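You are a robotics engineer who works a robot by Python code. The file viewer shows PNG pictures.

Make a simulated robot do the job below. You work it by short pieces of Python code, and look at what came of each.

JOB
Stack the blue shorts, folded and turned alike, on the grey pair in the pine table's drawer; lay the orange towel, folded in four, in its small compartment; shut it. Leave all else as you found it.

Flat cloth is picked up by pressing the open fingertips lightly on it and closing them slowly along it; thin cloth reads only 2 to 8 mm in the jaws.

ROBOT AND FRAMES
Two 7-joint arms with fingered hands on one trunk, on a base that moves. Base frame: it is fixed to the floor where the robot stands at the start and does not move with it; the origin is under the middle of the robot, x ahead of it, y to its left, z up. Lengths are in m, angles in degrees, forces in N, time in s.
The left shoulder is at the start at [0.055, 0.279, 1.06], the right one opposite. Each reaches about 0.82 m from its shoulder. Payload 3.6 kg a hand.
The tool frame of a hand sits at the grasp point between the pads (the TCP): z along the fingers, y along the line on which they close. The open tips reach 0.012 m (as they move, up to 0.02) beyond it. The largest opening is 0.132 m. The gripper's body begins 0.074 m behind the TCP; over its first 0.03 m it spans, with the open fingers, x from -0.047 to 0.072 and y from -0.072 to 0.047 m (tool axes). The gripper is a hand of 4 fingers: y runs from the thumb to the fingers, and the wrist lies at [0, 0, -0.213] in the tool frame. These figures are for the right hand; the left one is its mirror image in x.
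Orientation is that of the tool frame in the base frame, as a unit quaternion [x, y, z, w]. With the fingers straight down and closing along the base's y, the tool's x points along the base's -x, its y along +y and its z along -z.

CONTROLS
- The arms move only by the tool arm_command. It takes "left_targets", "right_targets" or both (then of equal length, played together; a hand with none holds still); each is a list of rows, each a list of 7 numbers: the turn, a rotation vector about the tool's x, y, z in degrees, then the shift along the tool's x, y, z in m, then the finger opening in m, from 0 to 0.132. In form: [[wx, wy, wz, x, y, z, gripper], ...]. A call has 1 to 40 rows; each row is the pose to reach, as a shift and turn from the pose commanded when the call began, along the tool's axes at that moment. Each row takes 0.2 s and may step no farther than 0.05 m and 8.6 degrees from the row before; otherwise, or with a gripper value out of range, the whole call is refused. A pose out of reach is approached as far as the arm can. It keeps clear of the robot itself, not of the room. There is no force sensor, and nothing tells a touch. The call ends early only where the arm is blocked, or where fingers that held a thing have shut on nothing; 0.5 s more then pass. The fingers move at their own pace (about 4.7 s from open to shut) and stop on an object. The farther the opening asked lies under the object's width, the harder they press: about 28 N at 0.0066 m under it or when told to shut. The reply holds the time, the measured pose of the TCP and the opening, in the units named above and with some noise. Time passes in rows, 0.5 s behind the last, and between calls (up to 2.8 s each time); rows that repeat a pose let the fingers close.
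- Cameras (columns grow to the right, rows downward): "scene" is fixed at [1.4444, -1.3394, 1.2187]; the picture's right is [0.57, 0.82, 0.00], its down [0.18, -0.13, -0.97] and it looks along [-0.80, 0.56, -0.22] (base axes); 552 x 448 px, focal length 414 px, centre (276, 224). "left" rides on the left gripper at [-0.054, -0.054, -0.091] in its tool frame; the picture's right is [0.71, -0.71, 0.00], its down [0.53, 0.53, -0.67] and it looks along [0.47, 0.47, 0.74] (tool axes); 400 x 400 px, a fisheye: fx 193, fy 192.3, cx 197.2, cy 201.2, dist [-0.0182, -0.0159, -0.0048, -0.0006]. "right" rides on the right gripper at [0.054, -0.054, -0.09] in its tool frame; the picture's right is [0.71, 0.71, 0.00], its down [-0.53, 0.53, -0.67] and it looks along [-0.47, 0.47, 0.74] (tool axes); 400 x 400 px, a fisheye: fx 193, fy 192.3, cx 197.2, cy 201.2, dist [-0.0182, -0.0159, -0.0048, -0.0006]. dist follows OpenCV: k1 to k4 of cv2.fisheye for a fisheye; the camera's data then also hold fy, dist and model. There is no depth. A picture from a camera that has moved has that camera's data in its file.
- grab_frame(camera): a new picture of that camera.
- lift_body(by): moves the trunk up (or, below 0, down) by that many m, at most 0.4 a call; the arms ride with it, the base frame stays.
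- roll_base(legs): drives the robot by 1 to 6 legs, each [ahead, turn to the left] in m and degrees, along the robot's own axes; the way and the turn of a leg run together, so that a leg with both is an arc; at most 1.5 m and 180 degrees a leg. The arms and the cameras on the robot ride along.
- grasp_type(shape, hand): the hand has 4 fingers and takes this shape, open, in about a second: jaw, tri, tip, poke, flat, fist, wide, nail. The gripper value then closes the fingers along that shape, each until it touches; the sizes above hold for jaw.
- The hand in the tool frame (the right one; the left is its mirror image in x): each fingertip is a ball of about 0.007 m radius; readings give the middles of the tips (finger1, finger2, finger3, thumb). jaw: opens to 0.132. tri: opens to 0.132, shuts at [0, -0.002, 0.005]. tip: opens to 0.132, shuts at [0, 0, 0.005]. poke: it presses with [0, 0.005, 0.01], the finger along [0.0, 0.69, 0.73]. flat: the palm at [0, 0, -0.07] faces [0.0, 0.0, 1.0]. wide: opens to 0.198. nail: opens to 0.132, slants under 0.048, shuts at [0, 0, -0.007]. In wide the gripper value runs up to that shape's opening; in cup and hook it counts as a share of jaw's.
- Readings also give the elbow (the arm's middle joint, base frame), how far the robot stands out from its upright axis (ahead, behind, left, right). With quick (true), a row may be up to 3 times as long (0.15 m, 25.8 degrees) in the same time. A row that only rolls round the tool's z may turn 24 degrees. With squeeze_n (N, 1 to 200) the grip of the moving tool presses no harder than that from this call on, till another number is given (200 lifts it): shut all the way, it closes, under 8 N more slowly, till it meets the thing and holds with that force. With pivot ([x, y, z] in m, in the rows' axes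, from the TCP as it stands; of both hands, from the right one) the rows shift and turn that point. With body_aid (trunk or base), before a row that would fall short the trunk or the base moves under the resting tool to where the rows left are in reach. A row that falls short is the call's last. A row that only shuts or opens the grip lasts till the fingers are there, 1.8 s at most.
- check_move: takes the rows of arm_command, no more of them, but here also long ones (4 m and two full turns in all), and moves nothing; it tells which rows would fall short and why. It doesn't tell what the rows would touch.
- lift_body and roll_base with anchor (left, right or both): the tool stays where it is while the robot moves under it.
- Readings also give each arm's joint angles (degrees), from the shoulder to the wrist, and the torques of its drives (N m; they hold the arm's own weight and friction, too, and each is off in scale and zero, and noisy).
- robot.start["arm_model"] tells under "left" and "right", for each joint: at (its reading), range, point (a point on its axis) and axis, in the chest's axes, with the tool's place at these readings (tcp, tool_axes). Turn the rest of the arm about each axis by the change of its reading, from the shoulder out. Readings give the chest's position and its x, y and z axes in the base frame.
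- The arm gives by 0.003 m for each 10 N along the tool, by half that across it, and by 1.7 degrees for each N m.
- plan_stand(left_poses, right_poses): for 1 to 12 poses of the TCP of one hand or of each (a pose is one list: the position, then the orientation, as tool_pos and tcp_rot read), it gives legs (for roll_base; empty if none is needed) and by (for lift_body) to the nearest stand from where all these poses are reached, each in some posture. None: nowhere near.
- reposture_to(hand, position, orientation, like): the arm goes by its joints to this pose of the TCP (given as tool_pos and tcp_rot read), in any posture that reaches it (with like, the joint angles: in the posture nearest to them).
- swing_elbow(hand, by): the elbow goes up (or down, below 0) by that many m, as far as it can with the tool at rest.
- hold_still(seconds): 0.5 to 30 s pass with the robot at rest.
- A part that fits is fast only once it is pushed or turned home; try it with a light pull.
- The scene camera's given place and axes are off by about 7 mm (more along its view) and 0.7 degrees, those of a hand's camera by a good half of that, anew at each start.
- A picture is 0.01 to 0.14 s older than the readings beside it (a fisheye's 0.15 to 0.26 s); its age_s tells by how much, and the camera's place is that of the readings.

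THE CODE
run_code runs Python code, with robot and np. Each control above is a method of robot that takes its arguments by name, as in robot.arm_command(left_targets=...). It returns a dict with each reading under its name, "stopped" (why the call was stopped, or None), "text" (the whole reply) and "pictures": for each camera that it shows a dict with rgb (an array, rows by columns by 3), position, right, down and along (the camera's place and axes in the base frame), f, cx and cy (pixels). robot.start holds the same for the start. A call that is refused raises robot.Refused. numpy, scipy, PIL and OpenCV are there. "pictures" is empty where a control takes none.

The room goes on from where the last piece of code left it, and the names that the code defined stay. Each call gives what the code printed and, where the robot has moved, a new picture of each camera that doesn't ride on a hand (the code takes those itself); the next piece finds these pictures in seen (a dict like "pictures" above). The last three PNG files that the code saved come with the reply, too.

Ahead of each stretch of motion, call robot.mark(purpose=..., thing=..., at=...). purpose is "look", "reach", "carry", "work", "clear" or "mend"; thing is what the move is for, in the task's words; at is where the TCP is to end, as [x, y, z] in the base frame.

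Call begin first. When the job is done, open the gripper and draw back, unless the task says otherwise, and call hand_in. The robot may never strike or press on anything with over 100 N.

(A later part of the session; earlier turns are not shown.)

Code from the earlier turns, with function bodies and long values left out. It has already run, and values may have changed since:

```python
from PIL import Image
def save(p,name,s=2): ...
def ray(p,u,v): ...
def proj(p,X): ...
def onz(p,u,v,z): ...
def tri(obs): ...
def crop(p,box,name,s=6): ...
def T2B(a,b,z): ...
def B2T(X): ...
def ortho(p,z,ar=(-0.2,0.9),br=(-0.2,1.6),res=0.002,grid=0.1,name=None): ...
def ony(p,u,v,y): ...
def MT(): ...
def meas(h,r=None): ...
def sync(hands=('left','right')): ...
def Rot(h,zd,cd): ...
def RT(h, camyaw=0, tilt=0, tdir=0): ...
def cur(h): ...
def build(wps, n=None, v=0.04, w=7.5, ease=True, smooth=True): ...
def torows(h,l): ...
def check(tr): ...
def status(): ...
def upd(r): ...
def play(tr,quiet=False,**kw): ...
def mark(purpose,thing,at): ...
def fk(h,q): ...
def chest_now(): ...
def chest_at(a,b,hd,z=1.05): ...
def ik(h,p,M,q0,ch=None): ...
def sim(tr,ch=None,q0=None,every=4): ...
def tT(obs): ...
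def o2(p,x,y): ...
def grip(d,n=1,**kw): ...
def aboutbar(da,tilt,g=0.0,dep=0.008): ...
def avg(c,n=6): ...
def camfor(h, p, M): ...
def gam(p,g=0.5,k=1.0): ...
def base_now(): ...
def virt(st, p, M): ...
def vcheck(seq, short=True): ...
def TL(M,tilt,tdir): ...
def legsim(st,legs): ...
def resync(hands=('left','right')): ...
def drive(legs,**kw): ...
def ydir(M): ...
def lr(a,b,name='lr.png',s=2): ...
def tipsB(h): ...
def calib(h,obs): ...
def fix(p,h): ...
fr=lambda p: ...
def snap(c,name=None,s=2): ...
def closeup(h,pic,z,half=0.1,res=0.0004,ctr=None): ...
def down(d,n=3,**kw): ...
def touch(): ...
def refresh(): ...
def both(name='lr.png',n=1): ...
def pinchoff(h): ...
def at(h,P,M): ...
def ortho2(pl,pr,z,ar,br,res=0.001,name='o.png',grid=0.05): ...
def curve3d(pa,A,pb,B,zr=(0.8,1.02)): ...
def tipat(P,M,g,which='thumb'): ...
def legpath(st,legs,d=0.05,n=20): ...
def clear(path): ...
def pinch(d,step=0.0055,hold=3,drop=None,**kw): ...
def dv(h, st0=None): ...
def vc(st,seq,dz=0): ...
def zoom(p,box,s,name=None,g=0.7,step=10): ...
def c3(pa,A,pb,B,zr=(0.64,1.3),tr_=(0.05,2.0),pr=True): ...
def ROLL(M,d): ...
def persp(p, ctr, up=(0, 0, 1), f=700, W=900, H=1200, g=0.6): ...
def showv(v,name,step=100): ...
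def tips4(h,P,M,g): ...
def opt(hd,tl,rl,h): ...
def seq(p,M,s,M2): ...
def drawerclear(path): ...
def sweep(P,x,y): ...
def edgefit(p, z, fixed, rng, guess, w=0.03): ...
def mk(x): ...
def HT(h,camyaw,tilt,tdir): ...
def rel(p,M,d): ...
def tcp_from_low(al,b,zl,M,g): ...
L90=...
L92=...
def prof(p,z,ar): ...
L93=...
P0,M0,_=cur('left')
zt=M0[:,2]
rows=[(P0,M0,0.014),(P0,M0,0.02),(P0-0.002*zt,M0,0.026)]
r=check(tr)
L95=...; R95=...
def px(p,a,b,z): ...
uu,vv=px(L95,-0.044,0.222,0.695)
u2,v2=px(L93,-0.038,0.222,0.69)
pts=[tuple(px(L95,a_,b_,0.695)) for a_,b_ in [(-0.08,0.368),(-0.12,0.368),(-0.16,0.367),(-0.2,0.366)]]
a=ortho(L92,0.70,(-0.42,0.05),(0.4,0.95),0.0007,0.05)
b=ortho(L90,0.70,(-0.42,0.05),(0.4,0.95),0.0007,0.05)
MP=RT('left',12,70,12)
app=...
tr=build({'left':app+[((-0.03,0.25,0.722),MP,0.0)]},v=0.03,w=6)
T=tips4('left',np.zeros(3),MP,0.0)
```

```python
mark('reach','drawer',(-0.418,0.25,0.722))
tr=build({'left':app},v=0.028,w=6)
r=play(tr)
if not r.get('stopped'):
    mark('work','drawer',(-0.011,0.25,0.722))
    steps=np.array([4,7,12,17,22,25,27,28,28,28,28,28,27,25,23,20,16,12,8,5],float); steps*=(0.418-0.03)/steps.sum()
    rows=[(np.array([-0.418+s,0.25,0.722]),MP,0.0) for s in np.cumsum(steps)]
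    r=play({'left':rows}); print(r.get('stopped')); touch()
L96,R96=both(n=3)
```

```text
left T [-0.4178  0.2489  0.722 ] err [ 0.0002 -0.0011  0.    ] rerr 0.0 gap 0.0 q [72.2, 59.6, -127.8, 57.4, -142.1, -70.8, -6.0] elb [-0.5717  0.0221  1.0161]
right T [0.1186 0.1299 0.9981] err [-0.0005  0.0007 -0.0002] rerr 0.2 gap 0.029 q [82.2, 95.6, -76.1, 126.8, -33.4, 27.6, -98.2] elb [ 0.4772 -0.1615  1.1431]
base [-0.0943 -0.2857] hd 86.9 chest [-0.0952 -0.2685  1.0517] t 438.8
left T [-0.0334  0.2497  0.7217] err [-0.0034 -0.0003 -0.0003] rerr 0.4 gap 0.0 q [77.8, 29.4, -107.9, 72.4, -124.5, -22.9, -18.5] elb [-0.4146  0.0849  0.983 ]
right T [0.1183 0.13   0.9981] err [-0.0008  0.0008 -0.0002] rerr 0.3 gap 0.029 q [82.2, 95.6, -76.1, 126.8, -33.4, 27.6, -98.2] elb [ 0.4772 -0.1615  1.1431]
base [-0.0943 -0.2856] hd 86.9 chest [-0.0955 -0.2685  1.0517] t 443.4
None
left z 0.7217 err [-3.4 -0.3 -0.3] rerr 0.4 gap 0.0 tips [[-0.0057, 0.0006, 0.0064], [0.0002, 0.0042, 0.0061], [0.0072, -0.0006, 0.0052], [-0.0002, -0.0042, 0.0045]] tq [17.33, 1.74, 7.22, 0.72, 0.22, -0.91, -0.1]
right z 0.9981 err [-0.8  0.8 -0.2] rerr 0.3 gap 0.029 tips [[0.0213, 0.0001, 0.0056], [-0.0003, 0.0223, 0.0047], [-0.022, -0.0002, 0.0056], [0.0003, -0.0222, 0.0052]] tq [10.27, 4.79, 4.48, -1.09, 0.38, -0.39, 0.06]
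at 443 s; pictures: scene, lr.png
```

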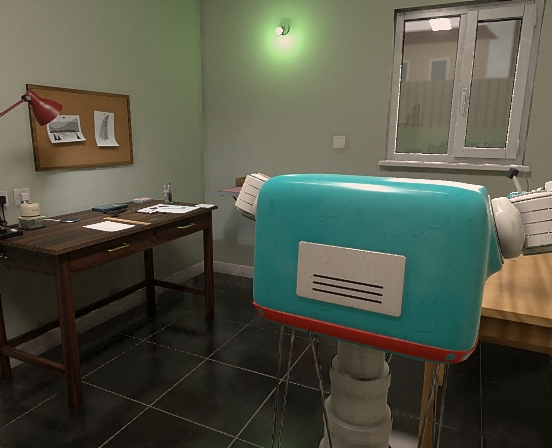

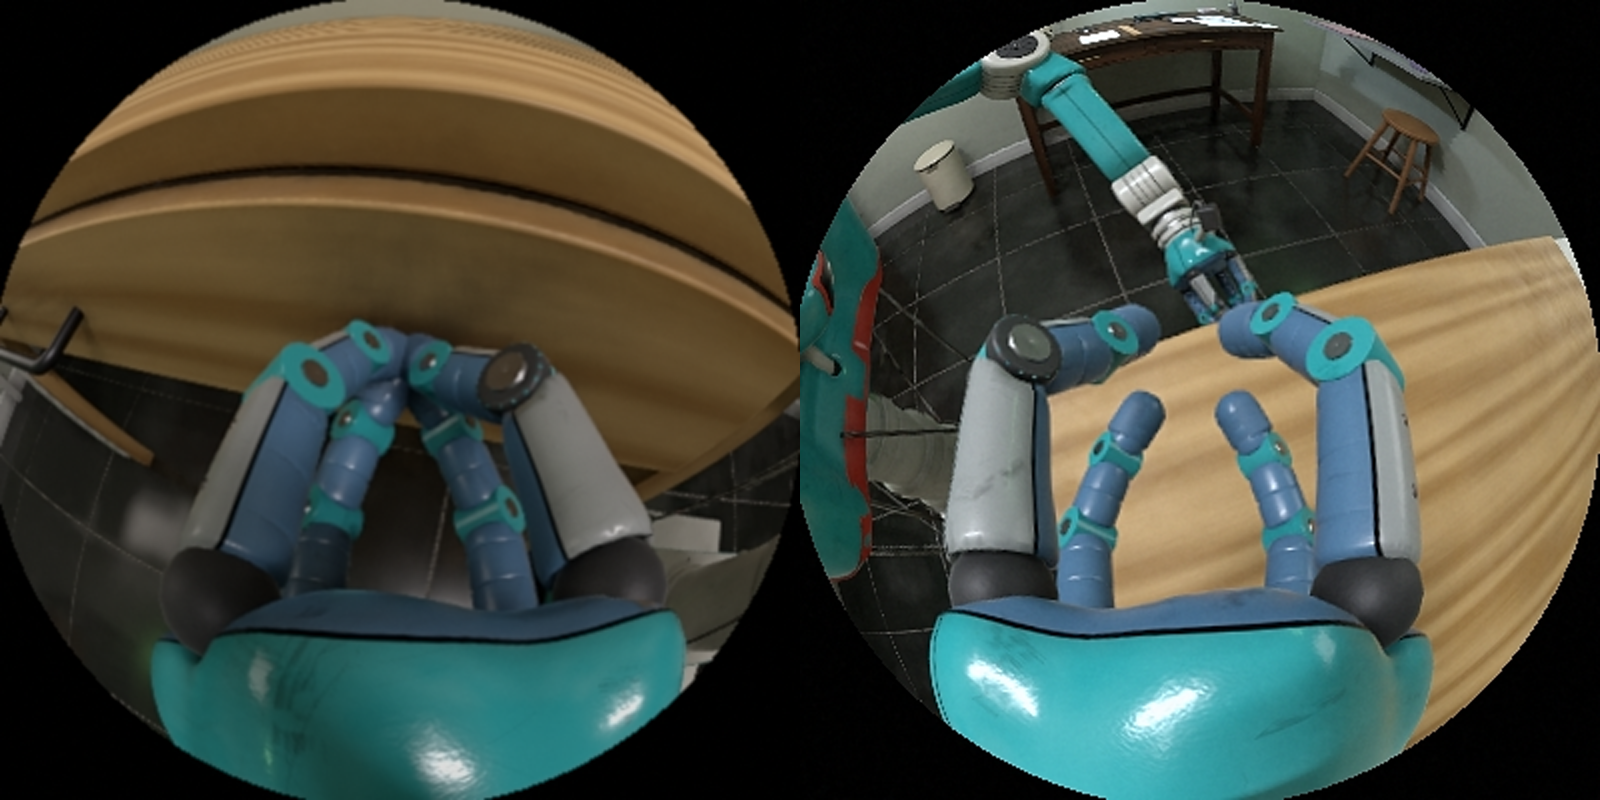

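```python
rows=[(np.array([a_,0.25,0.722]),MP,0.0) for a_ in (-0.026,-0.021,-0.016,-0.012,-0.009,-0.007,-0.005)]
r=play({'left':rows}); print(r.get('stopped')); touch()
L97,R97=both(n=3)
```

```text
left T [-0.0121  0.2508  0.7222] err [-0.0071  0.0008  0.0002] rerr 0.5 gap 0.0 q [78.0, 26.0, -107.2, 69.8, -123.8, -21.8, -18.2] elb [-0.3968  0.0858  0.979 ]
right T [0.1178 0.1295 0.9985] err [-0.0013  0.0004  0.0002] rerr 0.3 gap 0.029 q [82.2, 95.6, -76.1, 126.8, -33.4, 27.6, -98.2] elb [ 0.4772 -0.1615  1.1431]
base [-0.0943 -0.2856] hd 86.9 chest [-0.096  -0.2685  1.0517] t 445.3
None
left z 0.7222 err [-7.1  0.8  0.2] rerr 0.5 gap 0.0 tips [[-0.0057, 0.0006, 0.0064], [0.0, 0.005, 0.0055], [0.0061, 0.0003, 0.0054], [-0.0002, -0.0042, 0.0045]] tq [18.27, -2.28, 7.82, 1.42, 0.14, -1.07, -0.07]
right z 0.9985 err [-1.3  0.4  0.2] rerr 0.3 gap 0.029 tips [[0.0213, 0.0001, 0.0056], [-0.0003, 0.0223, 0.0047], [-0.022, -0.0002, 0.0056], [0.0003, -0.0222, 0.0052]] tq [10.67, 5.25, 4.47, -0.7, 0.33, -0.42, 0.08]
at 445 s; pictures: scene, lr.png
```

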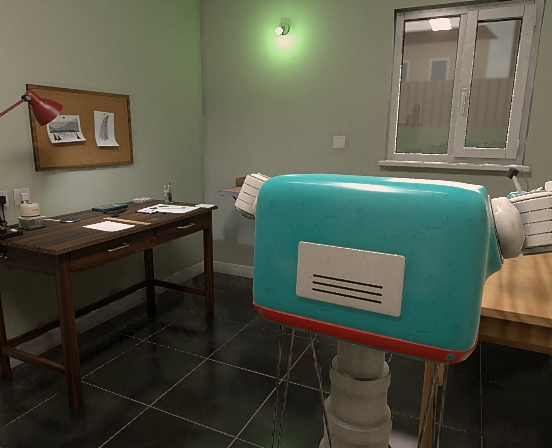

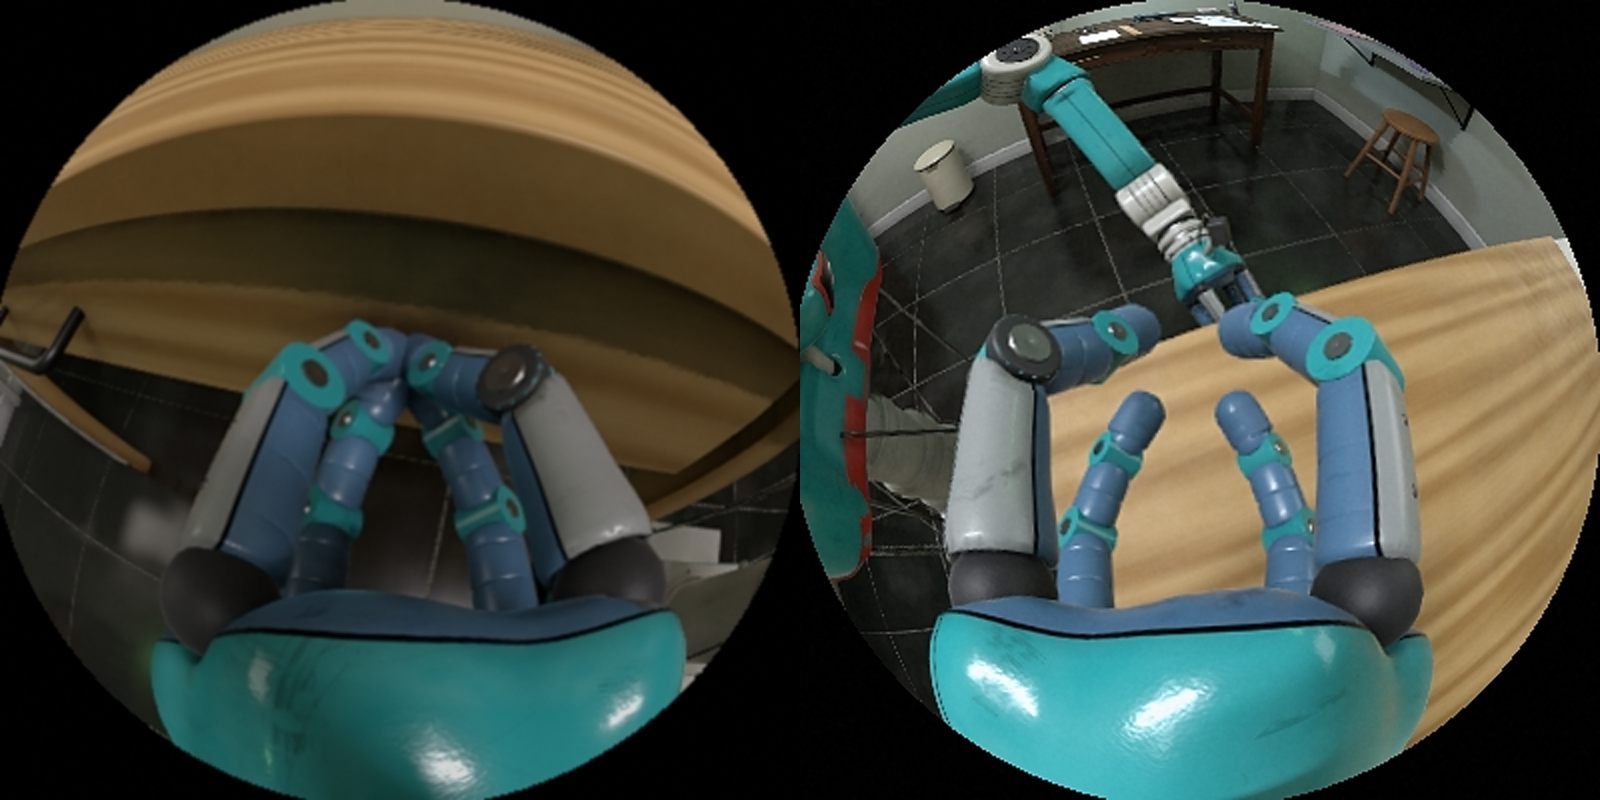

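```python
mark('clear','drawer',(-0.24,0.20,0.88))
trL=build({'left':[((-0.06,0.246,0.735),MP,0.02),((-0.15,0.225,0.80),RT('left',14,70,14),0.055),((-0.24,0.20,0.88),RT('left',16,72,16),0.085)]},v=0.022)
N=len(trL['left']); PR,MR,gR=cur('right')
trR=build({'right':[(PR+np.array([0,0,0.03]),MR,0.085)]},n=N)
tr={**trL,**trR}; print(N)
r=check(tr)
if 'every row' in r['text']:
    play(tr)
    L98,R98=both(n=4)
    zoom(L98,(40,60,360,200),4,'z.png',g=0.7)
```

```text
15
every row is in reach
left fingertips at the last pose, as now bent (base frame): [[0.52, -0.382, 0.882], [0.519, -0.385, 0.875], [0.524, -0.391, 0.874], [0.525, -0.388, 0.881]]
right fingertips at the last pose, as now bent (base frame): [[0.85, -0.255, 1.039], [0.864, -0.252, 1.012], [0.869, -0.282, 1.012], [0.854, -0.285, 1.039]]
left T [-0.2406  0.1995  0.8804] err [-0.0006 -0.0005  0.0004] rerr 0.2 gap 0.084 q [95.0, 75.2, -118.8, 112.3, -132.5, -27.8, -11.6] elb [-0.5979 -0.0089  1.133 ]
right T [0.1185 0.13   1.028 ] err [-0.0005  0.0008 -0.0003] rerr 0.2 gap 0.0852 q [85.5, 96.6, -74.1, 125.9, -33.5, 31.0, -93.7] elb [ 0.4759 -0.1653  1.1509]
base [-0.0943 -0.2856] hd 86.9 chest [-0.095  -0.2683  1.0516] t 448.8
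at 449 s; pictures: scene, lr.png, z.png
```

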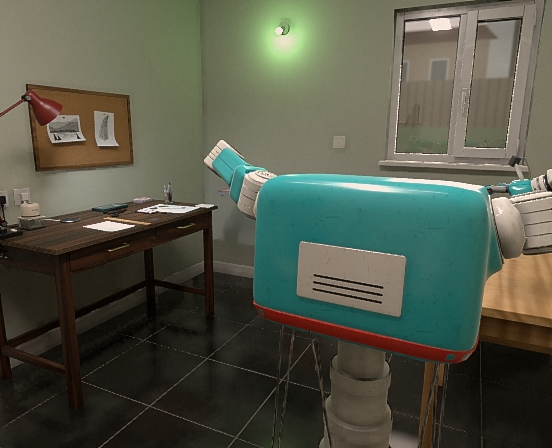

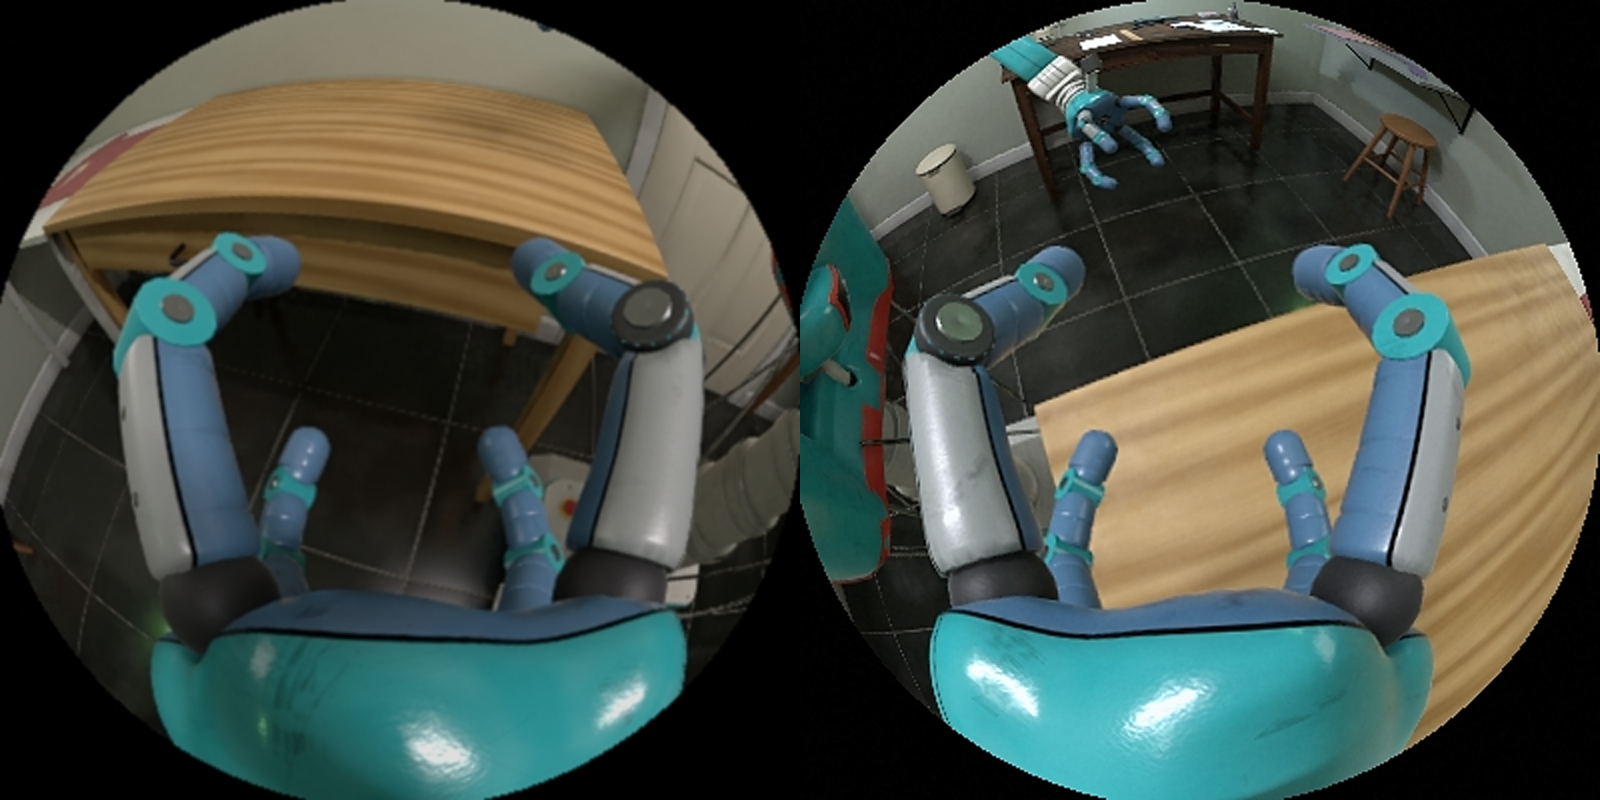

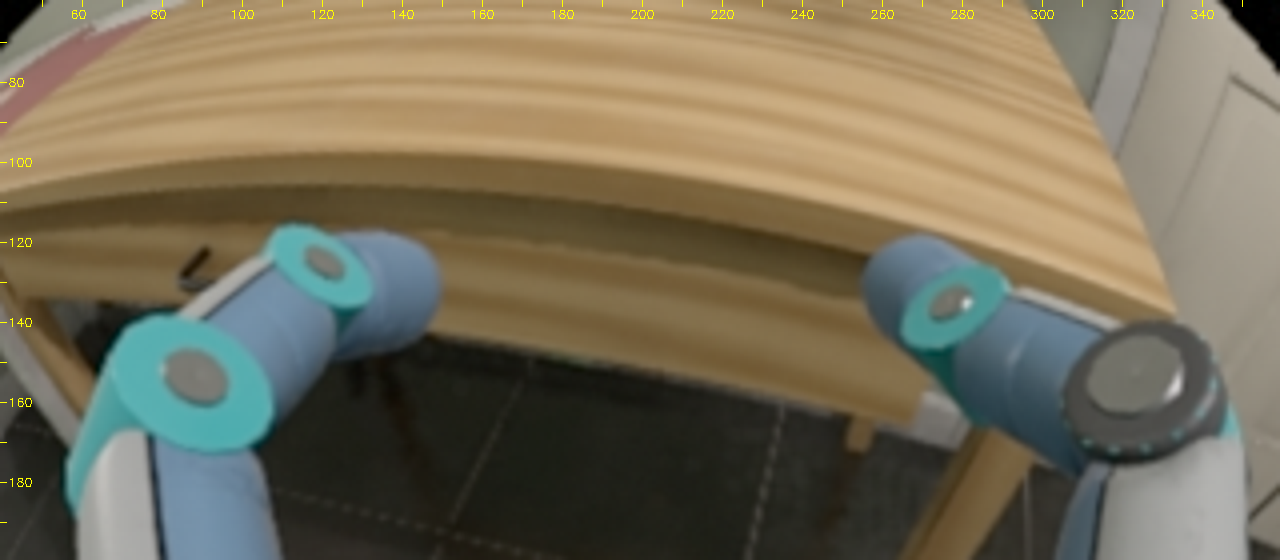

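```python
def ona(p,u,v,a):
    dT=MT().T@ray(p,u,v); C=B2T(p['position']); return np.round(C+(a-C[0])/dT[0]*dT,3)
print(ona(L97,338,237,0.002),ona(L98,268,165.5,0.002))
print(ona(L97,100,188,0.002),ona(L97,118,193,0.002),ona(L98,200,151,0.002),ona(L98,160,144,0.002))
tT([(L97,338,237),(L98,268,165.5)]);
```

```text
[0.002 0.112 0.662] [0.002 0.113 0.668]
[0.002 0.357 0.669] [0.002 0.336 0.666] [0.002 0.269 0.664] [0.002 0.368 0.664]
[0.0011 0.1141 0.6668] [[np.float64(0.9), np.float64(-0.9)], [np.float64(-0.4), np.float64(0.4)]]
at 449 s; pictures: none, as the robot has not moved
```

Request:
hand_in()

```text
Handed in.
```

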